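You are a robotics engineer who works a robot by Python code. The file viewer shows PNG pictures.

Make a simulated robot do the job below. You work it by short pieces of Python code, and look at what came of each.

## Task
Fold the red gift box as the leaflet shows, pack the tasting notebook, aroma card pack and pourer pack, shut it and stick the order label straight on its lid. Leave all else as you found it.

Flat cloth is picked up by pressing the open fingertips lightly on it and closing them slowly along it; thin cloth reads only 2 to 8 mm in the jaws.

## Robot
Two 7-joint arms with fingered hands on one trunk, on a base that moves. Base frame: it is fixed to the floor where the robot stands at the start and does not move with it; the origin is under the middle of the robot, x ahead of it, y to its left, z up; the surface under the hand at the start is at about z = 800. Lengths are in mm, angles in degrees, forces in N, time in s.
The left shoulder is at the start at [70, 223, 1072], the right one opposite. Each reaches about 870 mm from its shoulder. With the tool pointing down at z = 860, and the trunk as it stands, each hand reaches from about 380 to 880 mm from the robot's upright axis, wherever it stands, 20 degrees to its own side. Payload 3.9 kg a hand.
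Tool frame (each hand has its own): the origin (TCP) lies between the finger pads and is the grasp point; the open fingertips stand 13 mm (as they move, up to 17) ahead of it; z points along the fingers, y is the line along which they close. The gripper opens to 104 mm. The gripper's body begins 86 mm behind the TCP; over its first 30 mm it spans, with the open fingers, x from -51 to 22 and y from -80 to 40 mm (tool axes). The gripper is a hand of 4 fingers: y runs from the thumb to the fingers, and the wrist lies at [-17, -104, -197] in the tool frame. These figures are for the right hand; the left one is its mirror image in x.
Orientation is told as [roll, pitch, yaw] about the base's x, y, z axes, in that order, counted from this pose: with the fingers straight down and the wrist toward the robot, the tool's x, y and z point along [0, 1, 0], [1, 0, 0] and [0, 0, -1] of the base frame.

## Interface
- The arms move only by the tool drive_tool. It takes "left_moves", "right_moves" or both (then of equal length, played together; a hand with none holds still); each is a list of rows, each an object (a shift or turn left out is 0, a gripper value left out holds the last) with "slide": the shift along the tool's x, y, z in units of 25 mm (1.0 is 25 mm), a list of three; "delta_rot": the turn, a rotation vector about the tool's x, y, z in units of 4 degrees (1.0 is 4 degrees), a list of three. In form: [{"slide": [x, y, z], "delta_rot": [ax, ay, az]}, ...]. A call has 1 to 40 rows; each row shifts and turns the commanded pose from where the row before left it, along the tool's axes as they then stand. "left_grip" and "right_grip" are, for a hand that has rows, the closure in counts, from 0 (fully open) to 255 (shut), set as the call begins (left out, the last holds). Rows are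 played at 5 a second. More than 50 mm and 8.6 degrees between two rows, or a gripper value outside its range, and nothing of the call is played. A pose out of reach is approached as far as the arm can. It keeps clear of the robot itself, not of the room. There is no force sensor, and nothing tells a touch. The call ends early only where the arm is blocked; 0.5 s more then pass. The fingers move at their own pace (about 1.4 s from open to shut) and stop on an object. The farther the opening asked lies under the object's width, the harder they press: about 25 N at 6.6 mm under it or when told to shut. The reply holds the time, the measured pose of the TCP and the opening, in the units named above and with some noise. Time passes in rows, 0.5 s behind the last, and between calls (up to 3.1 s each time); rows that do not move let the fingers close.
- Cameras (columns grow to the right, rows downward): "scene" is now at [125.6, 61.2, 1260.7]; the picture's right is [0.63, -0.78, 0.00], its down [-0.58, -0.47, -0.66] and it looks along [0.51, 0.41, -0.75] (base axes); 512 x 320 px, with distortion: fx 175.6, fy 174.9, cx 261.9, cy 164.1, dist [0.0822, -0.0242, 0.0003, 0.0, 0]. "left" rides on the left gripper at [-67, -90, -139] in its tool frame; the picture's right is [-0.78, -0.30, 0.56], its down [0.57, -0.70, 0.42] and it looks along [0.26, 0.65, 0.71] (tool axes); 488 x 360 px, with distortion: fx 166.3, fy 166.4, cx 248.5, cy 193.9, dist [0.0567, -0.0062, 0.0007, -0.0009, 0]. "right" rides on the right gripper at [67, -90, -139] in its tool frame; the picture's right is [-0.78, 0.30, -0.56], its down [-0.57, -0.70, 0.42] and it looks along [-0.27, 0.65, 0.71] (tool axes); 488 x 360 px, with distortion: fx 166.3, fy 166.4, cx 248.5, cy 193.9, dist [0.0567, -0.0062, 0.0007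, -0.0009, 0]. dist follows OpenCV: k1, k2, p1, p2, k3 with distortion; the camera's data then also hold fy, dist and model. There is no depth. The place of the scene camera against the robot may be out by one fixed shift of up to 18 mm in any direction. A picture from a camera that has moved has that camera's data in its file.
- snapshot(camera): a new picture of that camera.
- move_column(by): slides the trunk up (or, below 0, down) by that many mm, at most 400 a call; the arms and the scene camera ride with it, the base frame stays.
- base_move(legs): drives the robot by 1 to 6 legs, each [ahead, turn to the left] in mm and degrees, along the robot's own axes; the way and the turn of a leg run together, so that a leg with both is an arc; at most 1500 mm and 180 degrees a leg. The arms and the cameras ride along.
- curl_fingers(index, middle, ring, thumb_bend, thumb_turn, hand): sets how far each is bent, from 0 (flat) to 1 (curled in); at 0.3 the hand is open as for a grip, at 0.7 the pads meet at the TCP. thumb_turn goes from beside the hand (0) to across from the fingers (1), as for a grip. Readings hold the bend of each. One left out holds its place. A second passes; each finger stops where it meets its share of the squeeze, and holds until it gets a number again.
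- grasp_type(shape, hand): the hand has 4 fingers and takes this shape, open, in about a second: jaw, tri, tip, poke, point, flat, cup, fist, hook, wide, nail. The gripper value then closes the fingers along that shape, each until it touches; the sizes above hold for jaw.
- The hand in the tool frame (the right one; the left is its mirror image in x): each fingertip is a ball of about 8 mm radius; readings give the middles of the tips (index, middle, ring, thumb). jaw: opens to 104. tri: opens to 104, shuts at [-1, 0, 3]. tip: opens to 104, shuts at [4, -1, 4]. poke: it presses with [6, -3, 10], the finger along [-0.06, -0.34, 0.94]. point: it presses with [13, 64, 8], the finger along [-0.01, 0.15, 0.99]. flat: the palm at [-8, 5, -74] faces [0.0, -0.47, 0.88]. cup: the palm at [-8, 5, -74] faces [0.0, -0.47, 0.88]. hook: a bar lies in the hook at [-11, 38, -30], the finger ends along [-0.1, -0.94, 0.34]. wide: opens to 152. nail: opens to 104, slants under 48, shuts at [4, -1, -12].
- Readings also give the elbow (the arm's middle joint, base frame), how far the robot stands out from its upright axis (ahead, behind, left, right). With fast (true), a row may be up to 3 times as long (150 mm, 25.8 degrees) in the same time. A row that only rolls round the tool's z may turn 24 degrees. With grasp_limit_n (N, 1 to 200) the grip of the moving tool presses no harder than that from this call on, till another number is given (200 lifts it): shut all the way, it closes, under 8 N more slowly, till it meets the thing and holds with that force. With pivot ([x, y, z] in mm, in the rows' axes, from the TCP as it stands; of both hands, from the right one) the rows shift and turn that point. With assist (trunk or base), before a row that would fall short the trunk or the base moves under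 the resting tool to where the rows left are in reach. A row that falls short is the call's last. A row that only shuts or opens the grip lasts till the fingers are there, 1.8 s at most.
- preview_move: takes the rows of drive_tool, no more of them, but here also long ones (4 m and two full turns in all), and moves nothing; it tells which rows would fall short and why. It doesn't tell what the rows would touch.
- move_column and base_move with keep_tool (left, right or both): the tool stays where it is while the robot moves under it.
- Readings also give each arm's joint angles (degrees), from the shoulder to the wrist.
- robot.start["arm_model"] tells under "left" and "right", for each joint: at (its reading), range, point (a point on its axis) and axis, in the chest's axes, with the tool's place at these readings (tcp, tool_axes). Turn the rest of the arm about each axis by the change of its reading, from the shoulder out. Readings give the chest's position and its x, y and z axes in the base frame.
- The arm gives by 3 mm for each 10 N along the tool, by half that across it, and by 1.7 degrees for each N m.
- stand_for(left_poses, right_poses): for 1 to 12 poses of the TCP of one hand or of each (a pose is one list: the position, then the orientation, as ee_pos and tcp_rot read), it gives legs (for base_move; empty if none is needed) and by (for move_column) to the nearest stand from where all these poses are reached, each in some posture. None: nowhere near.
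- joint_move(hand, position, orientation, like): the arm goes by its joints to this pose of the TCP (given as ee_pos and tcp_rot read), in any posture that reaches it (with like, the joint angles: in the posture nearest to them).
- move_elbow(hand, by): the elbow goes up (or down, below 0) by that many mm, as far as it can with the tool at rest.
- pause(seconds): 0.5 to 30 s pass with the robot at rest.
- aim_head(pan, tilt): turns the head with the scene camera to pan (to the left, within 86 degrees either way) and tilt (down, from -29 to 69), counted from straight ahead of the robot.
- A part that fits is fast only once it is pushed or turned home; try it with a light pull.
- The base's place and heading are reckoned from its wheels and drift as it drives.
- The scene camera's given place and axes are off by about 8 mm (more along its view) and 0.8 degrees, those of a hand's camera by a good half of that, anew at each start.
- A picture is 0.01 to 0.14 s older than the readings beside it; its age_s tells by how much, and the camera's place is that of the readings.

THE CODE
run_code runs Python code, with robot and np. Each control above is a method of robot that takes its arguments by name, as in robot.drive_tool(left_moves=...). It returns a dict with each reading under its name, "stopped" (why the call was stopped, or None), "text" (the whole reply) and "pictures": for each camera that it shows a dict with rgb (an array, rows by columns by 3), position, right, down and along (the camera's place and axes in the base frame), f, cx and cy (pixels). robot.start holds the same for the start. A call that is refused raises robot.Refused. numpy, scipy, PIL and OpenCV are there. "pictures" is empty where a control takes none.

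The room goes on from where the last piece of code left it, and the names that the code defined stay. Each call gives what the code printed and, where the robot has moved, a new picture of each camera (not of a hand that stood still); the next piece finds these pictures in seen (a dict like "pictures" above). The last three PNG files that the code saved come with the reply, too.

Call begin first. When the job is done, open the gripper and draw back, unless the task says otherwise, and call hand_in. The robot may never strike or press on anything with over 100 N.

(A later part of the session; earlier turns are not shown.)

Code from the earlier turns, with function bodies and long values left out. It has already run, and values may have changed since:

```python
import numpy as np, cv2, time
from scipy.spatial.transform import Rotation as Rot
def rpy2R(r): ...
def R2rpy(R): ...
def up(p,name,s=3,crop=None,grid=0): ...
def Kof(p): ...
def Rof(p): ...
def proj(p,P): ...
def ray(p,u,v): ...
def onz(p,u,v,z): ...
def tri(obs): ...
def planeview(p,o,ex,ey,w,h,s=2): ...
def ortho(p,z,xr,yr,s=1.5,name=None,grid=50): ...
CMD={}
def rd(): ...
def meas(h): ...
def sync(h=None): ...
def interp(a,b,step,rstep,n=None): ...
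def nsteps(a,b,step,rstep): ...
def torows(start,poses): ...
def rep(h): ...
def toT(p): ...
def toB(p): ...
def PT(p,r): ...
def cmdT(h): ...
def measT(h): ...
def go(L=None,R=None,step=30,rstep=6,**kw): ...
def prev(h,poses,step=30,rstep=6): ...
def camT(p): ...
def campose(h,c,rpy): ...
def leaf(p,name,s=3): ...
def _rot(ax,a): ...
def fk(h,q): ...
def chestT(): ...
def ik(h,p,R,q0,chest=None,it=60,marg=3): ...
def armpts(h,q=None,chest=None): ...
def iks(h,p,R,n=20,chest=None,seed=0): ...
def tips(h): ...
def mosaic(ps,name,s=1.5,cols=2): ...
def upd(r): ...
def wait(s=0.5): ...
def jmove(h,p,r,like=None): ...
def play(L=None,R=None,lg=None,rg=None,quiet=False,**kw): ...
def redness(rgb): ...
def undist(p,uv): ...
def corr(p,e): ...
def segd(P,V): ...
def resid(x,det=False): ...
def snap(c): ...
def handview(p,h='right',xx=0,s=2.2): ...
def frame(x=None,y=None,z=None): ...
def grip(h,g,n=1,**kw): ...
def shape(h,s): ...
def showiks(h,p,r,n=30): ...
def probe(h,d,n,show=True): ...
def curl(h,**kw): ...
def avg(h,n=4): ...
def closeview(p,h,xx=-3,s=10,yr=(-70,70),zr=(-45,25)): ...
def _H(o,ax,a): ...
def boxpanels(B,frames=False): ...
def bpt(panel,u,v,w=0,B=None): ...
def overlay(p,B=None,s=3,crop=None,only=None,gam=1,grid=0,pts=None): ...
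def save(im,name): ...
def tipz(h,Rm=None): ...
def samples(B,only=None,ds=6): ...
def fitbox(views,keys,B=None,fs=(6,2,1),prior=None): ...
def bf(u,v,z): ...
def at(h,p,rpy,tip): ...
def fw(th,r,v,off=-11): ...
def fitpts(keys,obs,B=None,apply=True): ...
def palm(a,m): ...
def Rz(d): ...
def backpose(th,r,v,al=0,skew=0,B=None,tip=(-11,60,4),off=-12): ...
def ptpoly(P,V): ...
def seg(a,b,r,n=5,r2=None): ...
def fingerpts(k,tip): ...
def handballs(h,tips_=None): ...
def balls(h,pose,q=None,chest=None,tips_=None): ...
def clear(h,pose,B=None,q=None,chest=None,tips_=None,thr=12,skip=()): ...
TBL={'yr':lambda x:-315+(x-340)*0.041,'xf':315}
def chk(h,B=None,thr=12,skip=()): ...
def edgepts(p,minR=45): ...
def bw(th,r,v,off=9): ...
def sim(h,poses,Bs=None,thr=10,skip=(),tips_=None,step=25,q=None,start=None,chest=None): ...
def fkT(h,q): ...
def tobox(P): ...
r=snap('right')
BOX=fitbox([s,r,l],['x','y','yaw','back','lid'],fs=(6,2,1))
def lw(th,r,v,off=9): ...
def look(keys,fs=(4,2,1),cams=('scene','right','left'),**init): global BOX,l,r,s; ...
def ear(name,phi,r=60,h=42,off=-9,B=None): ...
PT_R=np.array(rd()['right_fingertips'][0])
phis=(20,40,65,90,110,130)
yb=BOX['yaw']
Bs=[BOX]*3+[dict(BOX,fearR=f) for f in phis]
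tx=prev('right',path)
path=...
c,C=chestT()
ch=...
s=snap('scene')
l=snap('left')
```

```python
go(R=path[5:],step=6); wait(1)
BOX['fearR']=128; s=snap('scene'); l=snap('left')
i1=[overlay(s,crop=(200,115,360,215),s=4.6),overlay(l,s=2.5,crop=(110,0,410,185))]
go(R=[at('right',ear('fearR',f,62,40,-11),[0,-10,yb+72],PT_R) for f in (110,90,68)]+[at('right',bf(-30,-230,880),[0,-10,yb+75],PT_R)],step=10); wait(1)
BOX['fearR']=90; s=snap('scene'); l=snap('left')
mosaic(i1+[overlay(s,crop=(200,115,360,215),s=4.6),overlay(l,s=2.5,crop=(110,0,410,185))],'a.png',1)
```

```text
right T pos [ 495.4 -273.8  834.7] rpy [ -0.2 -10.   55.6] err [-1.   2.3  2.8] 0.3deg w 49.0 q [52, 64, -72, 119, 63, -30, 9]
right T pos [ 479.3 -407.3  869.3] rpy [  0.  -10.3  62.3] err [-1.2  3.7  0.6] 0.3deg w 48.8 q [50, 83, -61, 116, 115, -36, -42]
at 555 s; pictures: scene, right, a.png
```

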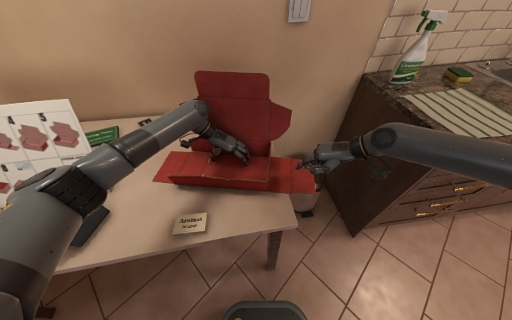

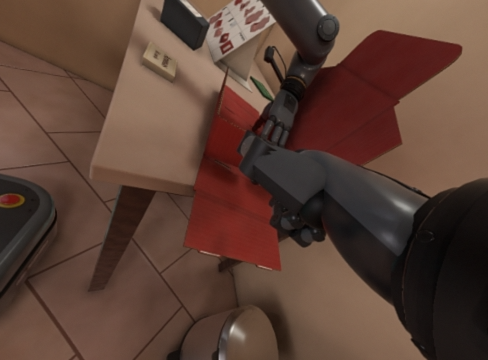

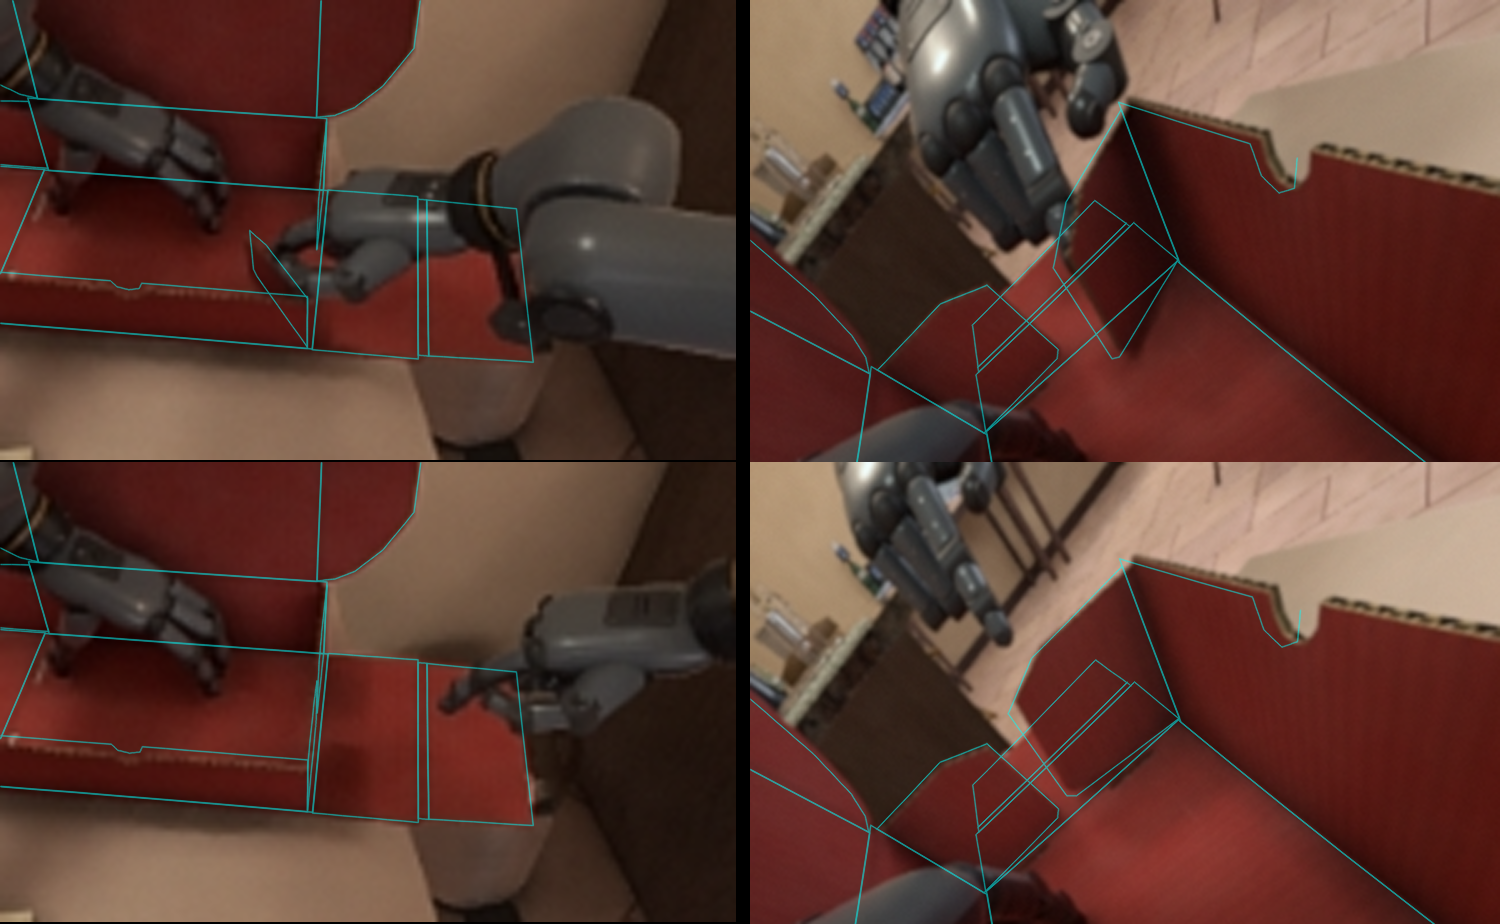

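```python
BOX.update(front=80,fearR=91,bearR=90)
pl=[(bf(35,35,820),[0,0,yb-90]),(bf(-5,35,835),[0,0,yb-90]),(bf(-15,40,925),[0,0,yb-90]),(bf(-15,290,930),[0,0,yb-85])]
sim('left',pl,thr=8)
go(L=pl,step=20)
go(R=(bf(-10,-260,930),[0,0,yb+85]),step=20)
shape('right','wide'); grip('right',55); shape('left','point'); curl('left',thumb_turn=0,thumb_bend=1); wait(1)
look(['x','y','yaw','back','lid'],fs=(4,2,1)); yb=BOX['yaw']
pr=[(bf(-10,-35,925),[0,0,yb+90]),(bf(-5,-35,835),[0,0,yb+90]),(bf(35,-35,818),[0,0,yb+90])]
sim('right',pr,thr=8); print(prev('right',pr)[:50], rd()['right_fingertips'],rd()['left_fingertips'])
```

```text
0 [59, 42, -53, 68, 104, -74, -69] ikerr 0 elb [345, 144, 1067] {'f2-back': 6, 'wrist-lid': 8, 'wrist-wingL': 4}
  1 [54, 50, -52, 84, 104, -71, -62] ikerr 0 elb [324, 188, 1070] {}
  2 [58, 57, -47, 91, 109, -77, -56] ikerr 0 elb [321, 208, 1106] {}
  3 [59, 64, -42, 58, 114, -95, -85] ikerr 0 elb [306, 232, 1129] {}
left T pos [626.7 153.5 929.8] rpy [  0.   -0.4 -98.1] err [-0.4 -0.2 -0.2] 0.6deg w 119.8 q [58, 64, -41, 59, 114, -95, -84]
right T pos [ 510.  -381.7  930.3] rpy [-0.1  0.2 72.5] err [-1.1  2.2  0.3] 0.3deg w 48.8 q [65, 74, -62, 109, 112, -56, -37]
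left [0.3, 1.0, 1.0, 1.0, 0.53] [[-11.7, 58.2, 3.6], [10.6, -6.7, -55.9], [30.2, -10.4, -60.8], [-31.6, 35.4, -37.0]]
{'x': 575.6, 'y': -132.2, 'yaw': -12.6, 'back': 90.3, 'lid': -8.8} median px 0.45 n 1463
  0 [78, 40, -70, 92, 98, -54, -21] ikerr 0 elb [305, -521, 1142] {}
  1 [72, 35, -75, 86, 95, -48, -26] ikerr 0 elb [305, -508, 1101] {}
  2 [72, 28, -73, 71, 99, -50, -37] ikerr 0 elb [313, -477, 1090] {'f2-back': 4, 'f2-lid': 5, 'palm-lid': 4, 'flange-lid': 8, 'wrist-lid': 5, 'wrist-wingR': 1}
every row is in reach
right fingertips at the last [[12.6, 66.2, -1.2], [-11.8, 68.3, -1.3], [-36.5, 67.5, -4.0], [0.2, -66.8, -3.1]] [[-11.7, 58.2, 3.6], [10.6, -6.7, -55.9], [30.2, -10.4, -60.8], [-38.4, 39.2, -45.8]]
at 568 s; pictures: scene, right, left
```

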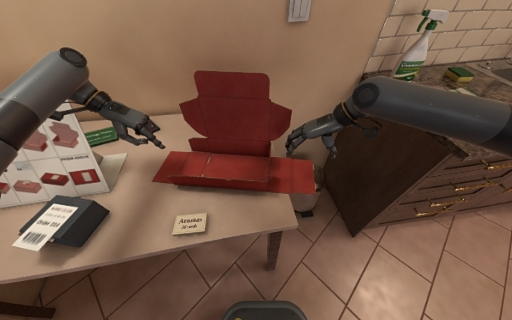

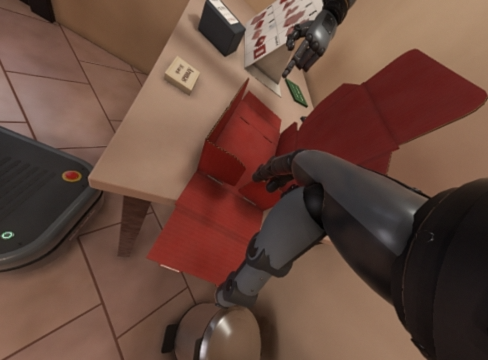

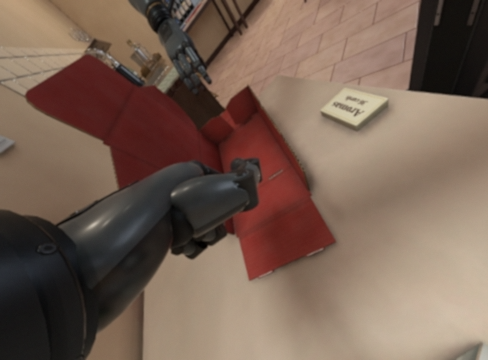

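```python
go(R=pr[:2],step=20); go(R=pr[2],step=6); go(R=(bf(35,-35,801.5),[0,0,yb+90]),step=4)
s2=snap('scene'); r2=snap('right')
print('leaflet BR',onz(s,103,199,800),'foot',onz(s,127,154,800),tri([(s,103,199),(r,279,94)]))
for px in [(82,221),(111,214),(89,246),(46,196),(82,198),(20,245),(37,203),(62,207),(12,242),(39,249)]: print(px,np.round(onz(s,*px,800)),np.round(onz(s,*px,850)))
up(s,'a.png',5,(0,90,160,260),10)
```

```text
right T pos [ 562.7 -161.6  836.1] rpy [ 0.2 -0.2 77.2] err [-0.3  3.7  1.1] 0.3deg w 119.9 q [72, 35, -74, 86, 94, -49, -26]
right T pos [ 603.9 -171.1  820.1] rpy [ 0.2 -0.2 77.2] err [1.8 2.9 2.1] 0.3deg w 119.9 q [71, 28, -71, 71, 98, -52, -36]
right T pos [ 601.7 -170.5  809.3] rpy [-0.1 -1.2 77.1] err [-0.4  3.6  7.8] 1.2deg w 120.4 q [71, 28, -72, 70, 99, -50, -38]
leaflet BR [508.15605808 306.11456766 800.        ] foot [717.19175438 305.91712127 800.        ] (array([647.70656603, 371.67996807, 748.61989657]), [array([  7.1, -22.4]), array([-18.8,  -5.2])])
(82, 221) [436. 333. 800.] [409. 285. 850.]
(111, 214) [448. 258. 800.] [420. 217. 850.]
(89, 246) [356. 276. 800.] [336. 233. 850.]
(46, 196) [545. 493. 800.] [507. 430. 850.]
(82, 198) [521. 374. 800.] [486. 322. 850.]
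(20, 245) [384. 466. 800.] [361. 406. 850.]
(37, 203) [520. 505. 800.] [485. 441. 850.]
(62, 207) [494. 418. 800.] [462. 362. 850.]
(12, 242) [395. 495. 800.] [372. 432. 850.]
(39, 249) [366. 406. 800.] [345. 351. 850.]
at 576 s; pictures: scene, right, left, a.png
```

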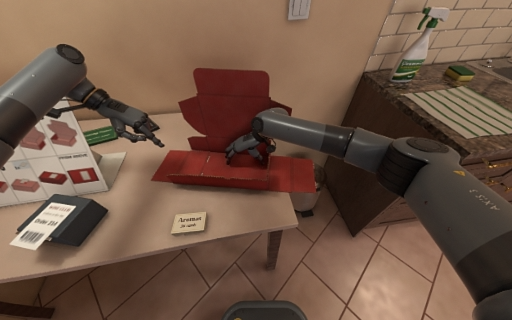

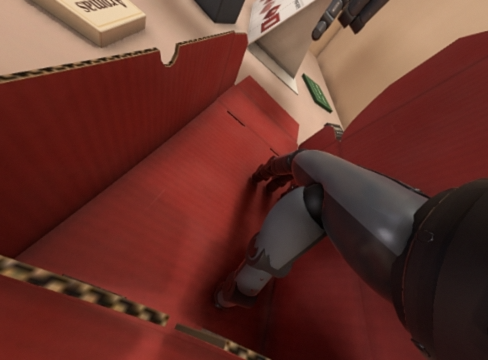

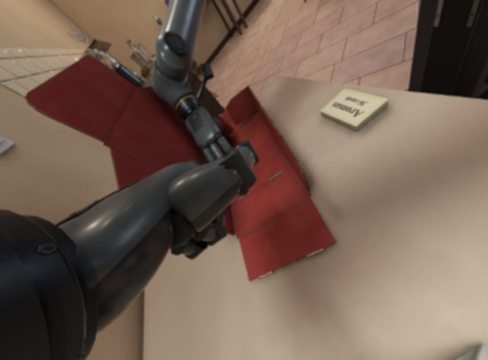

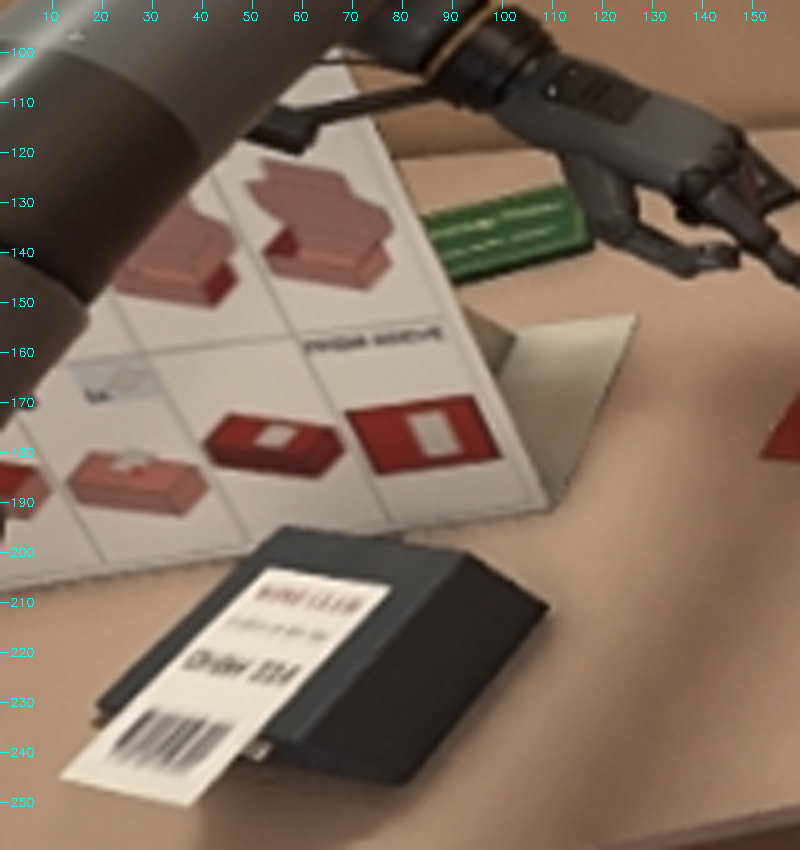

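```python
print(onz(s,110,191,800),onz(s,109,211,800),onz(s,80,246,800))
OBS={'leaflet':np.array([[533,297,800],[700,300,1055],[690,760,1055],[523,760,800.]]),
     'foot':np.array([[533,297,802],[720,300,802],[710,760,802],[523,760,802.]]),
     'dispTop':np.array([[465,255,862],[330,300,862],[365,420,862],[505,375,862.]]),
     'dispSide':np.array([[465,255,862],[350,293,862],[350,293,800],[465,255,800.]]),
     'wall':np.array([[1040,-700,700],[1000,900,700],[1000,900,1600],[1040,-700,1600.]])}
_bp=boxpanels
def clear(h,pose,B=None,q=None,chest=None,tips_=None,thr=12,skip=()):
    out=[]
    PN=dict(boxpanels(B or BOX)); PN.update(OBS)
    for k,v in balls(h,pose,q,chest,tips_).items():
        for nme,V in PN.items():
            if nme in skip: continue
            lo=V.min(0)-100;hi=V.max(0)+100
            if not ((v[:,:3]>lo)&(v[:,:3]<hi)).all(1).any(): continue
            d=(ptpoly(v[:,:3],V)-v[:,3]).min()
            if d<(thr if nme not in OBS else max(thr,30)): out.append('%s-%s %.0f'%(k,nme,d))
        on=(v[:,1]+v[:,3]*.7>TBL['yr'](v[:,0]))&(v[:,0]+v[:,3]*.7>TBL['xf'])
        if on.any():
            d=(v[on,2]-v[on,3]-800).min()
            if d<(thr if k not in('fore','elbow') else 30): out.append('%s-table %.0f'%(k,d))
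    return out
look(['x','y','yaw','back','lid'],back=86,lid=-3,fs=(2,1)); yb=BOX['yaw']
PT_L=np.array(rd()['left_fingertips'][0])
path=[at('left',bf(60,250,900),[0,-15,yb-62],PT_L),at('left',ear('bearL',0,102,42,-22),[0,-20,yb-64],PT_L),at('left',ear('bearL',0,64,36,-26),[0,-20,yb-64],PT_L)]+[at('left',ear('bearL',f,60,36),[0,pt,yb-y],PT_L) for f,y,pt in zip(phis,(64,66,68,70,70,70),(-20,-16,-12,-10,-8,-8))]
Bs=[BOX]*3+[dict(BOX,bearL=f) for f in phis]
sim('left',path,Bs,thr=8); tx=prev('left',path); print(tx[:100])
```

```text
[538.13863405 297.3047253  800.        ] [459.85013632 268.50554929 800.        ] [359.57333805 300.12059352 800.        ]
{'x': 579.4, 'y': -133.3, 'yaw': -11.7, 'back': 88.3, 'lid': -5.3} median px 0.64 n 1544
  0 [59, 55, -37, 35, 118, -84, -83] ikerr 0 elb [327, 200, 1103] {'wrist-leaflet': -17, 'flange-leaflet': -4, 'fore-leaflet': 24}
  1 [69, 38, -9, 5, 88, -88, -99] ikerr 46 elb [365, 125, 1116] {'flange-leaflet': 1, 'wrist-leaflet': -43, 'fore-leaflet': 8, 'cam-leaflet': 24}
  2 [69, 35, -10, 5, 89, -85, -98] ikerr 38 elb [369, 110, 1111] {'wrist-leaflet': 5, 'f0-bearL': 8}
  3 [66, 37, -8, 8, 90, -86, -98] ikerr 15 elb [363, 123, 1099] {'wrist-leaflet': -5, 'f0-bearL': -3}
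  4 [71, 32, 89, 5, -13, -90, -102] ikerr 9 elb [360, 135, 1105] {'f0-bearL': 1, 'wrist-leaflet': 5}
  5 [84, 14, 120, 41, -51, -98, -116] ikerr 0 elb [379, 29, 1119] {'f0-bearL': 1}
  6 [87, 8, 119, 49, -52, -99, -118] ikerr 0 elb [377, -4, 1125] {'f0-bearL': 1}
  7 [89, 4, 119, 53, -54, -98, -118] ikerr 0 elb [372, -30, 1129] {'f0-bearL': 1}
  8 [90, 1, 120, 54, -53, -97, -116] ikerr 0 elb [369, -41, 1131] {'f0-bearL': 1}
left hand would fall short: row 2, 3 (row 2: the arm is stretched; short by 68.0 mm and 5.0 degrees;
at 576 s; pictures: scene
```

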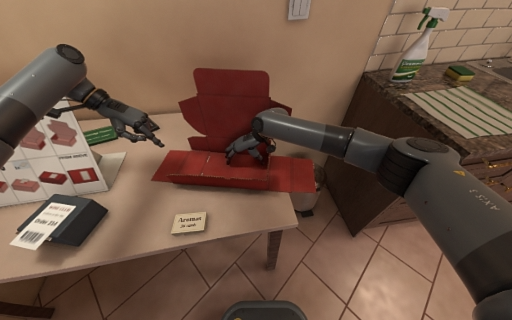

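```python
def safe(h,path,Bs=None,thr=6,skip=(),allow=(),go_=True,step=20,rstep=6,**kw):
    """simulate; move only if clear and in reach"""
    if not isinstance(path,list): path=[path]
    q=np.array(rd()[h+'_joint angles'],float); cur=cmdT(h); bad={}; qmax=q.copy(); em=0
    for i,(p,R) in enumerate(path):
        R=np.asarray(R,float); R=rpy2R(R) if R.shape==(3,) else R; nx=(np.array(p,float),R)
        B=Bs[i] if isinstance(Bs,list) else Bs
        for t in interp(cur,nx,15,8):
            q,e,a=ik(h,*t,q); em=max(em,e); qmax=np.maximum(qmax,q)
            for c_ in clear(h,t,B,q,thr=thr,skip=skip):
                k,d=c_.split()
                if any(a_ in k for a_ in allow): continue
                if k.split('-')[1] in OBS and int(d)>=15: continue
                bad[(i,k)]=min(bad.get((i,k),99),int(d))
        cur=nx
    tx=prev(h,path)
    if bad or em>3 or 'short' in tx or qmax[1]>112:
        print('NOT MOVED',bad,'ikerr %.0f'%em,'qmax',np.round(qmax),tx[:160] if 'short' in tx else ''); raise RuntimeError('unsafe')
    if go_: return go(**{'L' if h=='left' else 'R':path},step=step,rstep=rstep,**kw)
    print('ok',np.round(q))
safe('left',([560,130,960],[0,-5,-70]))
go(R=[(bf(35,-35,820),[0,0,yb+90]),(bf(-5,-35,835),[0,0,yb+90])],step=15)
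safe('right',[(bf(-10,-35,925),[0,0,yb+90]),(bf(-70,-40,930),[0,0,yb+45]),(bf(-96,-40,925),[0,0,yb])])
shape('right','jaw'); grip('right',120)
safe('right',(bf(-95,-40,862),[0,0,yb]),step=12)
grip('right',255,grasp_limit_n=20); wait()
BOX.update(x=585,y=-185,yaw=10); yb=10
go(R=(bf(-93,-40,863),[0,0,12]),step=6,rstep=1.5)
grip('right',120)
go(R=(bf(-98,-40,925),[0,0,12]),step=15)
look(['x','y','yaw','back','lid'],fs=(8,3,1))
mosaic([overlay(s,crop=(150,60,350,220),s=3.6),overlay(l,s=1.5)],'a.png',1)
```

```text
left T pos [559.5 128.  960.4] rpy [  0.1  -5.  -69.8] err [-0.5 -2.   0.4] 0.2deg w 51.0 q [36, 92, -33, 99, 128, -63, -54]
right T pos [ 566.4 -161.9  836.6] rpy [-0.1 -0.3 78. ] err [-1.   4.6  1.6] 0.4deg w 119.2 q [72, 34, -73, 85, 95, -49, -28]
right T pos [ 477.  -148.9  926.8] rpy [  0.1   0.  -11.7] err [-0.3  4.1  1.8] 0.1deg w 119.2 q [80, 34, -80, 119, 46, -94, 106]
right T pos [ 480.3 -150.5  864.7] rpy [  0.1   0.  -11.6] err [2.  2.7 2.7] 0.1deg w 54.7 q [76, 32, -87, 115, 39, -89, 109]
right T pos [ 501.1 -238.3  865. ] rpy [ 0.2 -0.3 12. ] err [0.7 2.2 2. ] 0.4deg w 0.0 q [73, 55, -88, 123, 37, -62, 82]
right T pos [ 496.9 -237.9  929.5] rpy [ 0.2 -0.3 12. ] err [1.5 3.5 4.5] 0.4deg w 53.1 q [79, 59, -83, 128, 47, -66, 79]
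{'x': 582.7, 'y': -190.2, 'yaw': 7.2, 'back': 88.5, 'lid': -2.4} median px 0.38 n 1284
at 598 s; pictures: scene, right, left, a.png
```

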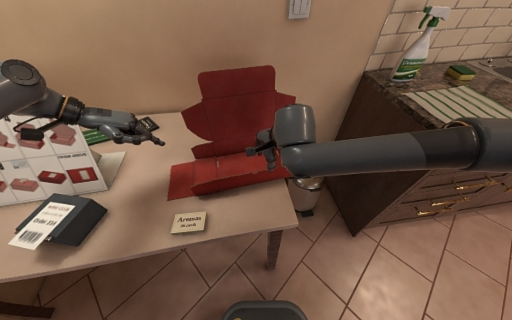

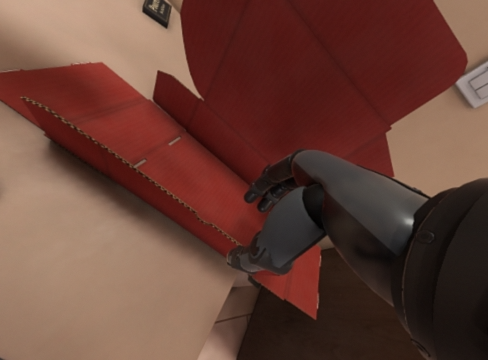

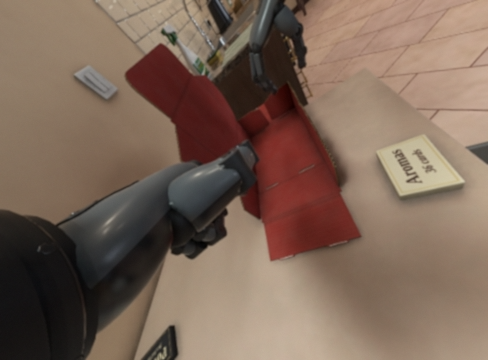

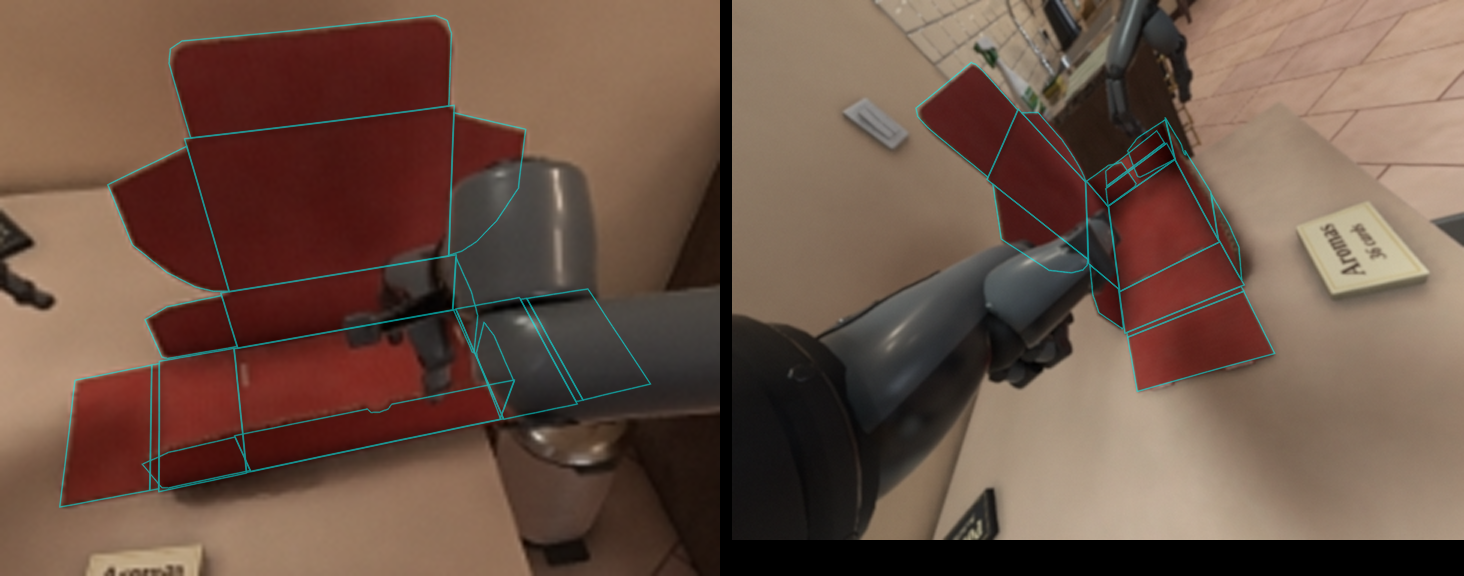

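```python
def resync(h=None,n=4):
    hs=[h] if h else ['left','right']; P={k:[] for k in hs}; Rr={k:[] for k in hs}
    for i in range(n):
        wait()
        for k in hs: p,R=meas(k); P[k].append(p); Rr[k].append(R)
    for k in hs: CMD[k]=(np.mean(P[k],0),Rot.from_matrix(np.array(Rr[k])).mean().as_matrix())
resync(); yb=BOX['yaw']
shape('right','wide'); grip('right',55)
safe('right',[(bf(-70,-40,930),[0,0,yb+45]),(bf(-10,-35,925),[0,0,yb+90]),(bf(-5,-35,835),[0,0,yb+90])])
go(R=(bf(35,-35,818),[0,0,yb+90]),step=6); go(R=(bf(35,-35,802),[0,0,yb+90]),step=4)
look(['x','y','yaw','back','lid'],back=86,lid=-3,fs=(2,1)); yb=BOX['yaw']
path=[at('left',bf(60,250,900),[0,-15,yb-70],PT_L),at('left',ear('bearL',0,102,42,-22),[0,-20,yb-74],PT_L),at('left',ear('bearL',0,62,36,-24),[0,-20,yb-74],PT_L)]+[at('left',ear('bearL',f,60,36),[0,pt,yb-y],PT_L) for f,y,pt in zip(phis,(74,72,70,70,70,70),(-20,-16,-12,-10,-8,-8))]
Bs=[BOX]*3+[dict(BOX,bearL=f) for f in phis]
sim('left',path,Bs,thr=8); tx=prev('left',path); print(tx[:100]); print(tobox(tips('right')))
```

```text
right T pos [ 580.1 -226.   832.4] rpy [ 0.4  0.  97.2] err [-2.  -0.5 -2.6] 0.4deg w 118.7 q [75, 33, -73, 68, 116, -64, -64]
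right T pos [ 619.9 -221.7  815.2] rpy [ 0.4  0.  97.2] err [-1.9 -1.2 -2.8] 0.4deg w 118.7 q [76, 20, -69, 44, 116, -70, -74]
right T pos [ 621.2 -222.7  809. ] rpy [-0.2 -1.  97.2] err [-0.6 -2.2  7. ] 1.0deg w 119.7 q [76, 18, -68, 42, 115, -70, -76]
{'x': 588.1, 'y': -189.2, 'yaw': 8.0, 'back': 90.0, 'lid': -4.1} median px 0.67 n 1328
  0 [30, 84, -34, 91, 130, -51, -60] ikerr 0 elb [199, 308, 1122] {}
  1 [38, 65, -35, 67, 127, -60, -74] ikerr 0 elb [257, 260, 1059] {'wrist-leaflet': 3}
  2 [39, 62, -38, 70, 125, -55, -70] ikerr 0 elb [265, 251, 1053] {'wrist-leaflet': 14}
  3 [33, 69, -37, 82, 126, -50, -67] ikerr 0 elb [236, 276, 1061] {'f0-bearL': 1}
  4 [33, 74, -41, 93, 122, -43, -58] ikerr 0 elb [223, 290, 1083] {'f0-bearL': 2}
  5 [35, 79, -47, 102, 113, -37, -44] ikerr 0 elb [220, 296, 1103] {'f0-bearL': 2}
  6 [39, 78, -51, 106, 106, -36, -35] ikerr 0 elb [228, 292, 1106] {'f0-bearL': 2}
  7 [42, 76, -54, 107, 99, -37, -28] ikerr 0 elb [241, 284, 1104] {'f0-bearL': 2}
  8 [45, 73, -55, 105, 97, -37, -25] ikerr 0 elb [254, 273, 1097] {'f0-bearL': 2}
every row is in reach
left fingertips at the last pose, as now bent (base frame): [[603.0, 113.0, 83
[[  16.8   28.1  811.1]
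 [  40.4   30.1  810.9]
 [  66.1   29.2  813.9]
 [  27.5 -104.7  810.5]]
at 611 s; pictures: scene, right
```

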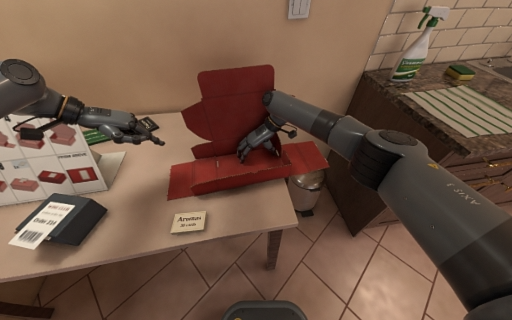

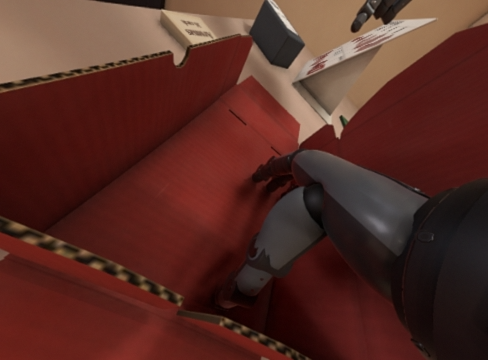

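```python
path=[at('left',bf(60,245,895),[0,-5,yb-64],PT_L),at('left',ear('bearL',0,98,42,-22),[0,-5,yb-66],PT_L),at('left',ear('bearL',0,62,36,-24),[0,-5,yb-68],PT_L)]+[at('left',ear('bearL',f,60,36),[0,pt,yb-y],PT_L) for f,y,pt in zip(phis,(70,70,70,70,70,70),(-8,-8,-8,-8,-8,-8))]
sim('left',path,Bs,thr=8)
safe('left',path,Bs,allow=['f0-bearL'],go_=False)
go(L=path[:3],step=15); go(L=path[3:5],step=6)
BOX['bearL']=40; s=snap('scene'); r=snap('right')
mosaic([overlay(s,crop=(140,110,300,210),s=4.6),overlay(r,s=3,crop=(180,30,430,190))],'a.png',1)
```

```text
0 [36, 87, -40, 100, 115, -48, -39] ikerr 0 elb [200, 308, 1142] {}
  1 [42, 72, -44, 83, 109, -52, -45] ikerr 0 elb [250, 275, 1092] {}
  2 [44, 68, -46, 83, 106, -52, -44] ikerr 0 elb [266, 261, 1083] {}
  3 [38, 73, -43, 91, 110, -48, -46] ikerr 0 elb [239, 281, 1087] {'f0-bearL': 0}
  4 [36, 76, -44, 97, 109, -45, -43] ikerr 0 elb [228, 289, 1093] {'f0-bearL': 2}
  5 [35, 77, -45, 103, 106, -41, -37] ikerr 0 elb [223, 293, 1098] {'f0-bearL': 2}
  6 [37, 77, -47, 106, 101, -39, -31] ikerr 0 elb [228, 291, 1097] {'f0-bearL': 2}
  7 [39, 74, -49, 107, 97, -39, -27] ikerr 0 elb [237, 284, 1091] {'f0-bearL': 2}
  8 [41, 71, -51, 105, 94, -40, -25] ikerr 0 elb [250, 273, 1084] {'f0-bearL': 2}
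ok [ 41.  71. -51. 105.  94. -40. -25.]
left T pos [648.7  70.1 837. ] rpy [  0.1  -5.1 -60.2] err [-2.  -0.2  0.9] 0.2deg w 50.7 q [44, 68, -46, 83, 106, -52, -44]
left T pos [598.7  52.2 833. ] rpy [  0.   -8.2 -62. ] err [-0.3 -0.7 -0. ] 0.2deg w 50.7 q [36, 76, -45, 97, 109, -44, -43]
at 617 s; pictures: scene, left, a.png
```

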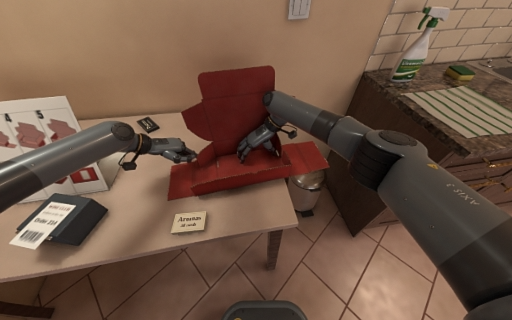

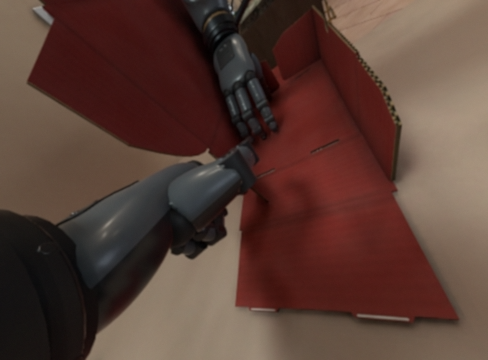

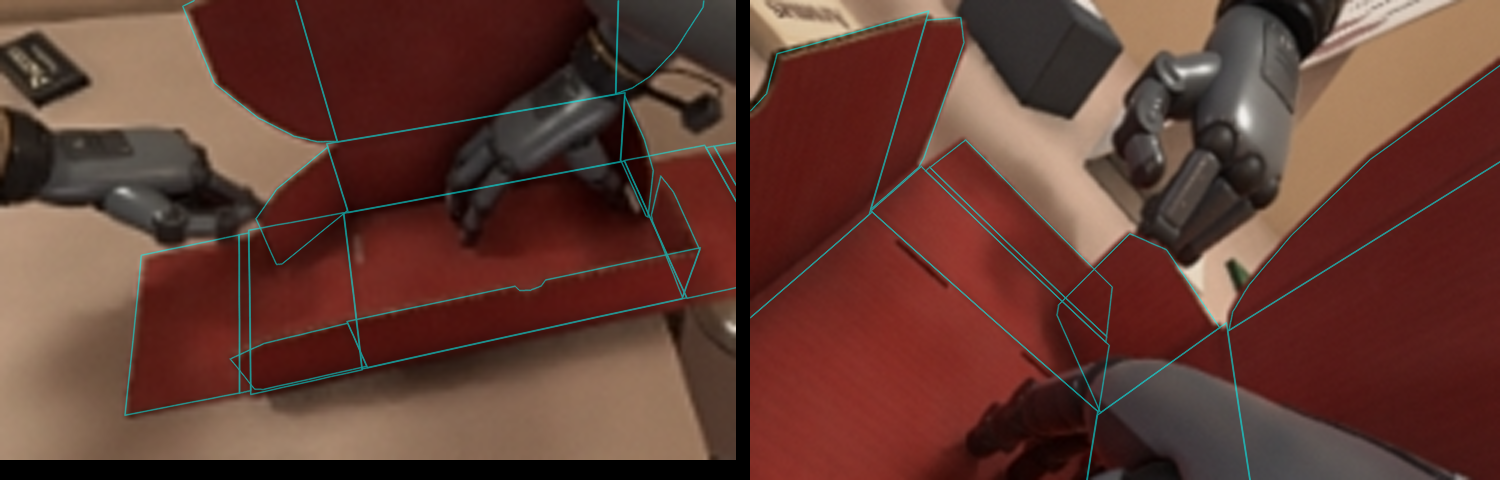

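```python
go(L=path[5:],step=6); wait(1)
go(L=[at('left',ear('bearL',f,62,40,-11),[0,-10,yb-70],PT_L) for f in (110,90,65)]+[at('left',bf(10,225,870),[0,-10,yb-72],PT_L)],step=10); wait(1)
BOX['bearL']=90; s=snap('scene'); r=snap('right')
mosaic([overlay(s,crop=(140,110,300,210),s=4.6),overlay(r,s=3,crop=(180,30,430,190))],'a.png',1)
path=[at('left',bf(-40,250,890),[0,-12,yb-82],PT_L),at('left',bf(-114,240,870),[0,-15,yb-90],PT_L),at('left',ear('fearL',0,62,36,-20),[0,-15,yb-90],PT_L)]+[at('left',ear('fearL',f,60,36),[0,-10,yb-y],PT_L) for f,y in zip(phis,(88,84,80,76,72,70))]
Bs=[BOX]*3+[dict(BOX,fearL=f) for f in phis]
sim('left',path,Bs,thr=8); tx=prev('left',path); print(tx[:100])
```

```text
left T pos [590.2 -32.4 832.2] rpy [  0.1  -8.1 -62.2] err [-0.5  0.  -0.9] 0.2deg w 50.7 q [40, 71, -50, 105, 94, -40, -25]
left T pos [551.7  92.6 862.1] rpy [  0.3 -10.1 -64.4] err [-0.8 -0.1 -0.9] 0.4deg w 50.6 q [25, 87, -34, 104, 123, -45, -53]
  0 [17, 93, -26, 104, 137, -53, -69] ikerr 0 elb [158, 323, 1156] {}
  1 [7, 99, -23, 111, 148, -51, -84] ikerr 0 elb [139, 326, 1176] {}
  2 [14, 88, -30, 114, 134, -47, -74] ikerr 0 elb [158, 323, 1126] {'f0-fearL': 5}
  3 [22, 87, -35, 112, 125, -48, -63] ikerr 0 elb [176, 317, 1124] {'f0-fearL': -1}
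  4 [24, 86, -36, 112, 122, -46, -58] ikerr 0 elb [181, 315, 1121] {'f0-fearL': 0}
  5 [27, 84, -39, 112, 116, -43, -50] ikerr 0 elb [191, 311, 1116] {'f0-fearL': 0}
  6 [30, 82, -43, 115, 108, -38, -39] ikerr 0 elb [200, 307, 1113] {'f0-fearL': 0}
  7 [32, 82, -47, 119, 97, -33, -25] ikerr 0 elb [204, 305, 1114] {'f0-fearL': 0}
  8 [33, 81, -50, 122, 86, -31, -14] ikerr 0 elb [208, 303, 1110] {'f0-fearL': 1}
every row is in reach
left fingertips at the last pose, as now bent (base frame): [[538.0, 80.0, 847
at 627 s; pictures: scene, left, a.png
```

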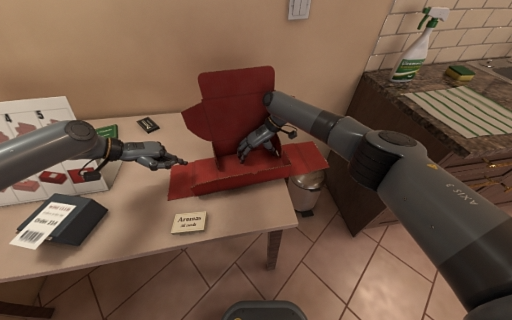

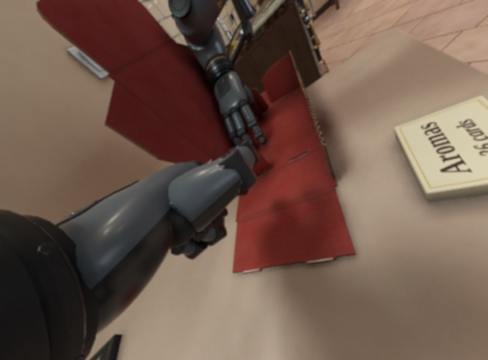

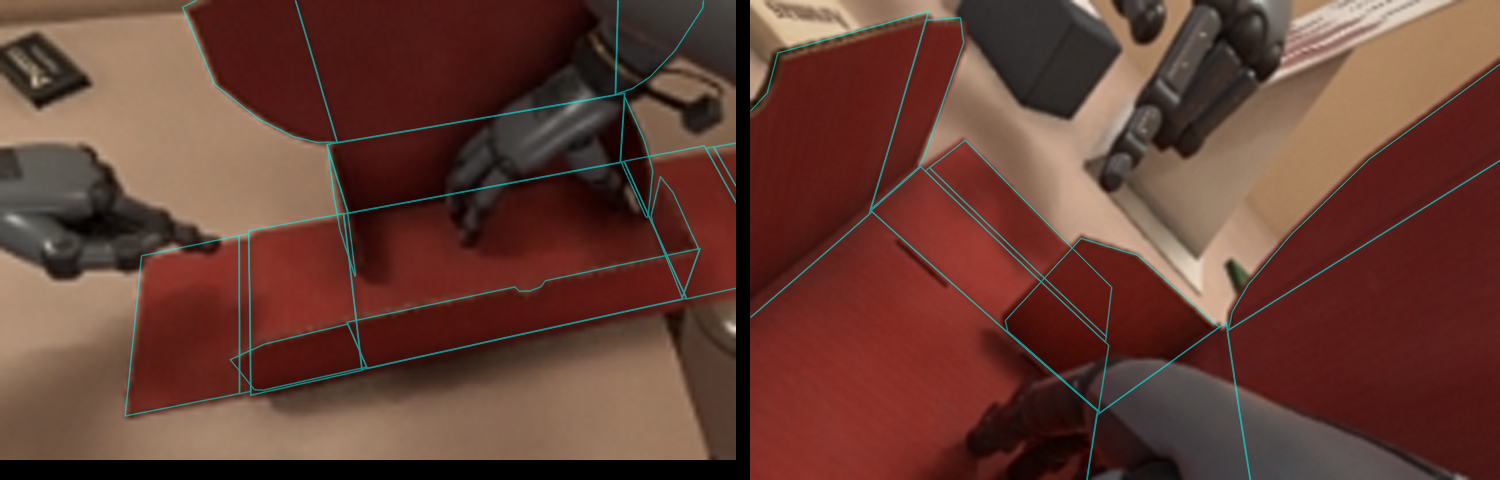

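```python
go(L=path[:3],step=15); go(L=path[3:],step=6); wait(1)
BOX['fearL']=128; s=snap('scene'); r=snap('right')
i1=[overlay(s,crop=(140,110,300,210),s=4.6),overlay(r,s=3,crop=(130,20,380,180))]
go(L=[at('left',ear('fearL',f,62,40,-11),[0,-10,yb-74],PT_L) for f in (110,90,68)]+[at('left',bf(-30,230,880),[0,-10,yb-78],PT_L)],step=10); wait(1)
BOX['fearL']=90; s=snap('scene'); r=snap('right')
mosaic(i1+[overlay(s,crop=(140,110,300,210),s=4.6),overlay(r,s=3,crop=(130,20,380,180))],'a.png',1)
```

```text
left T pos [455.   41.3 821.2] rpy [  0.3 -15.  -82.2] err [-2.  -0.4 -0.7] 0.3deg w 50.6 q [15, 90, -33, 114, 135, -46, -75]
left T pos [520.1 -43.1 838.6] rpy [  0.2 -10.5 -62.1] err [ 0.8 -0.5 -0.8] 0.5deg w 50.7 q [34, 82, -51, 122, 86, -30, -14]
left T pos [518.6  94.9 874.1] rpy [  0.  -10.2 -70. ] err [0.2 1.6 1.1] 0.2deg w 50.6 q [23, 94, -33, 108, 133, -47, -62]
at 642 s; pictures: scene, left, a.png
```

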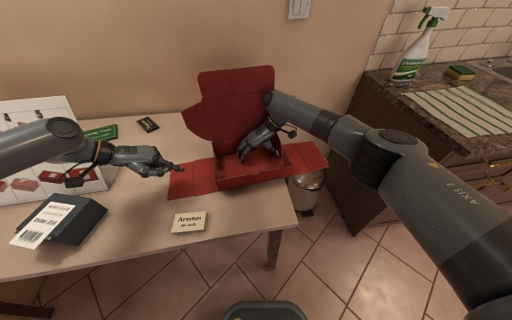

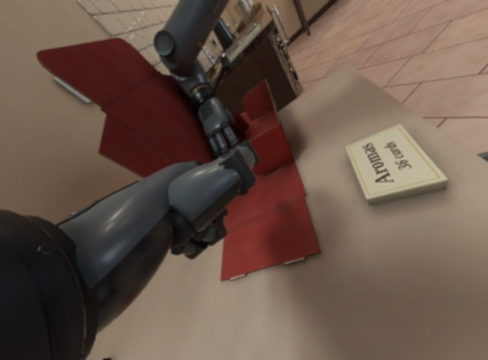

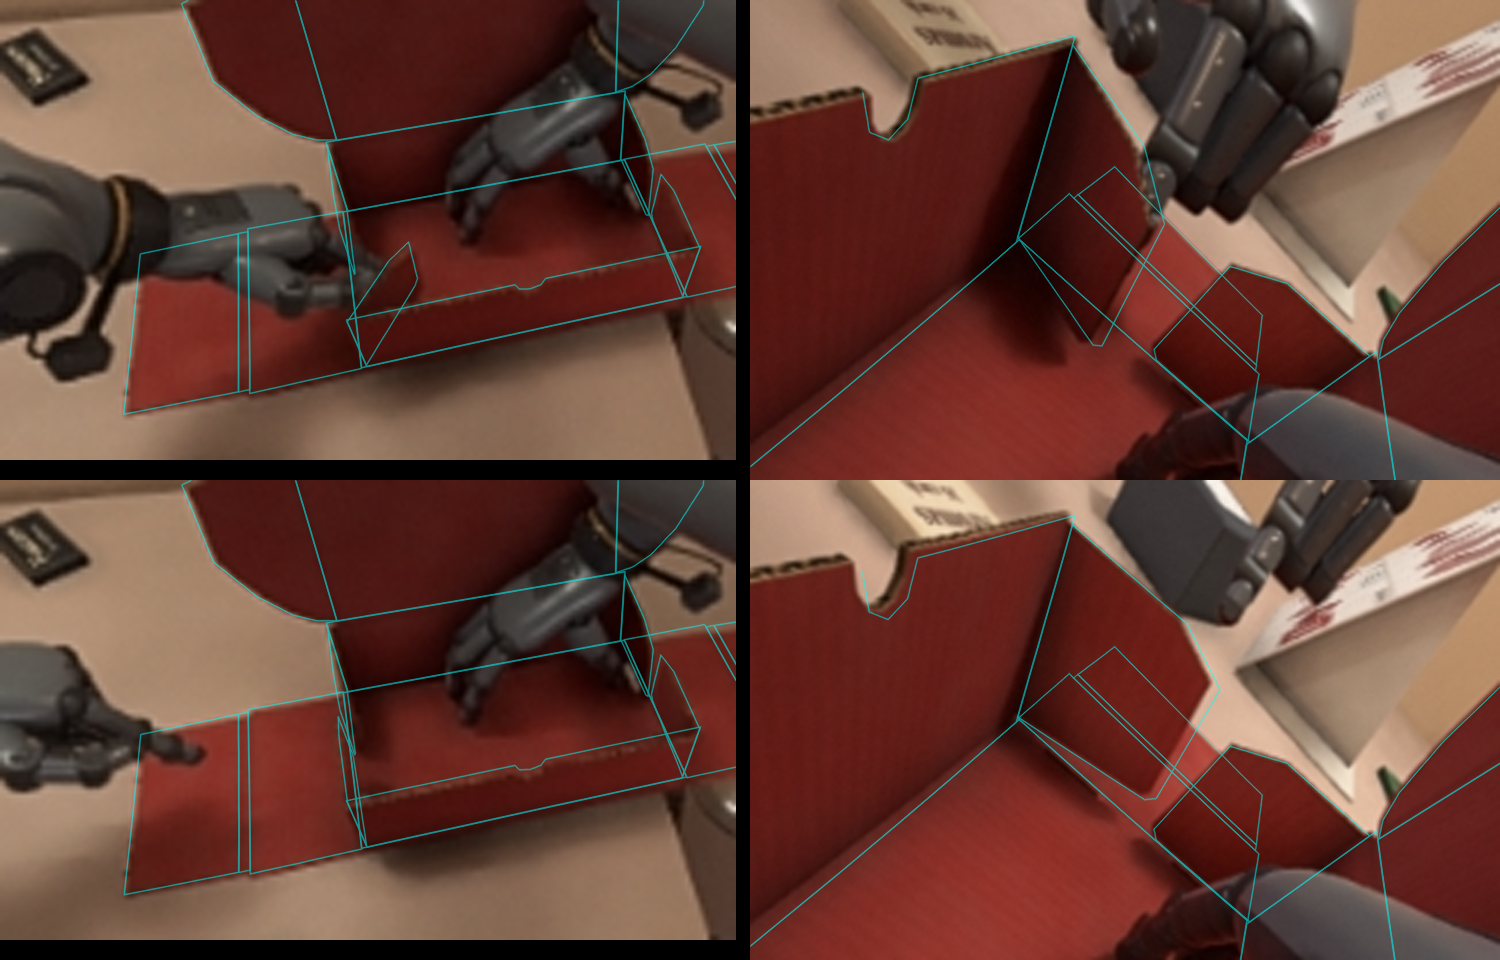

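```python
BOX.update(front=77,fearL=91,bearL=92)
RPl=[0,-12,yb-62]
def fwp(th,r,v,off=-9): return bpt('front',-(84.3+r),v,off,dict(BOX,front=th))
path=[at('left',bf(-125,190,900),[0,-12,yb-72],PT_L),at('left',fwp(77,62,85,-28),RPl,PT_L)]
safe('left',path,step=15)
go(L=[at('left',fwp(th,62,85),RPl,PT_L) for th in (80,88,96)],step=4); wait(2)
r=snap('right'); i1=overlay(r,dict(BOX,front=92),s=3,crop=(130,20,380,180))
go(L=at('left',fwp(77,62,85,-22),RPl,PT_L),step=8); wait(1)
r=snap('right'); s=snap('scene'); BOX['front']=85
mosaic([i1,overlay(r,s=3,crop=(130,20,380,180))],'a.png',1)
```

```text
NOT MOVED {} ikerr 0 qmax [ 23. 117.  -5. 141. 151. -14.  -6.] 
Traceback (most recent call last):
  File "code98", line 6, in <module>
    safe('left',path,step=15)
    ~~~~^^^^^^^^^^^^^^^^^^^^^
  File "code93", line 19, in safe
    print('NOT MOVED',bad,'ikerr %.0f'%em,'qmax',np.round(qmax),tx[:160] if 'short' in tx else ''); raise RuntimeError('unsafe')
                                                                                                    ^^^^^^^^^^^^^^^^^^^^^^^^^^^^
RuntimeError: unsafe
at 642 s; pictures: scene
```

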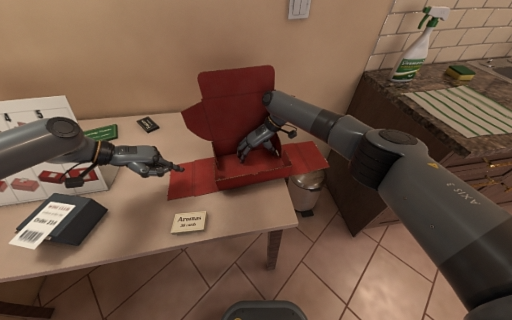

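```python
RPl=[0,-28,yb-78]
path=[at('left',bf(-122,200,885),RPl,PT_L),at('left',fwp(77,60,112,-24),RPl,PT_L)]
sim('left',path)
safe('left',path,step=15)
go(L=[at('left',fwp(th,60,112),RPl,PT_L) for th in (80,88,96)],step=4); wait(2)
r=snap('right'); i1=overlay(r,dict(BOX,front=92),s=3,crop=(130,20,380,180))
go(L=at('left',fwp(77,60,112,-22),RPl,PT_L),step=8); wait(1)
r=snap('right'); s=snap('scene'); BOX['front']=85
mosaic([i1,overlay(r,s=3,crop=(130,20,380,180))],'a.png',1)
```

```text
0 [-20, 94, 0, 118, 160, -37, -90] ikerr 0 elb [102, 335, 1157] {}
  1 [8, 86, -30, 125, 138, -23, -72] ikerr 0 elb [146, 326, 1111] {}
left T pos [445.2 -39.1 831.5] rpy [ -0.1 -28.1 -70.3] err [-0.9  1.8  1.1] 0.3deg w 50.8 q [2, 82, -24, 125, 131, -26, -68]
left T pos [478.3 -36.5 837.4] rpy [  0.1 -28.2 -71. ] err [-1.7 -0.3 -0.6] 0.9deg w 50.9 q [7, 79, -25, 119, 128, -31, -66]
left T pos [446.9 -40.7 831.8] rpy [  0.  -28.  -70.2] err [-1.1 -0.1  0.9] 0.2deg w 50.5 q [2, 82, -23, 125, 129, -26, -66]
at 652 s; pictures: scene, left, a.png
```

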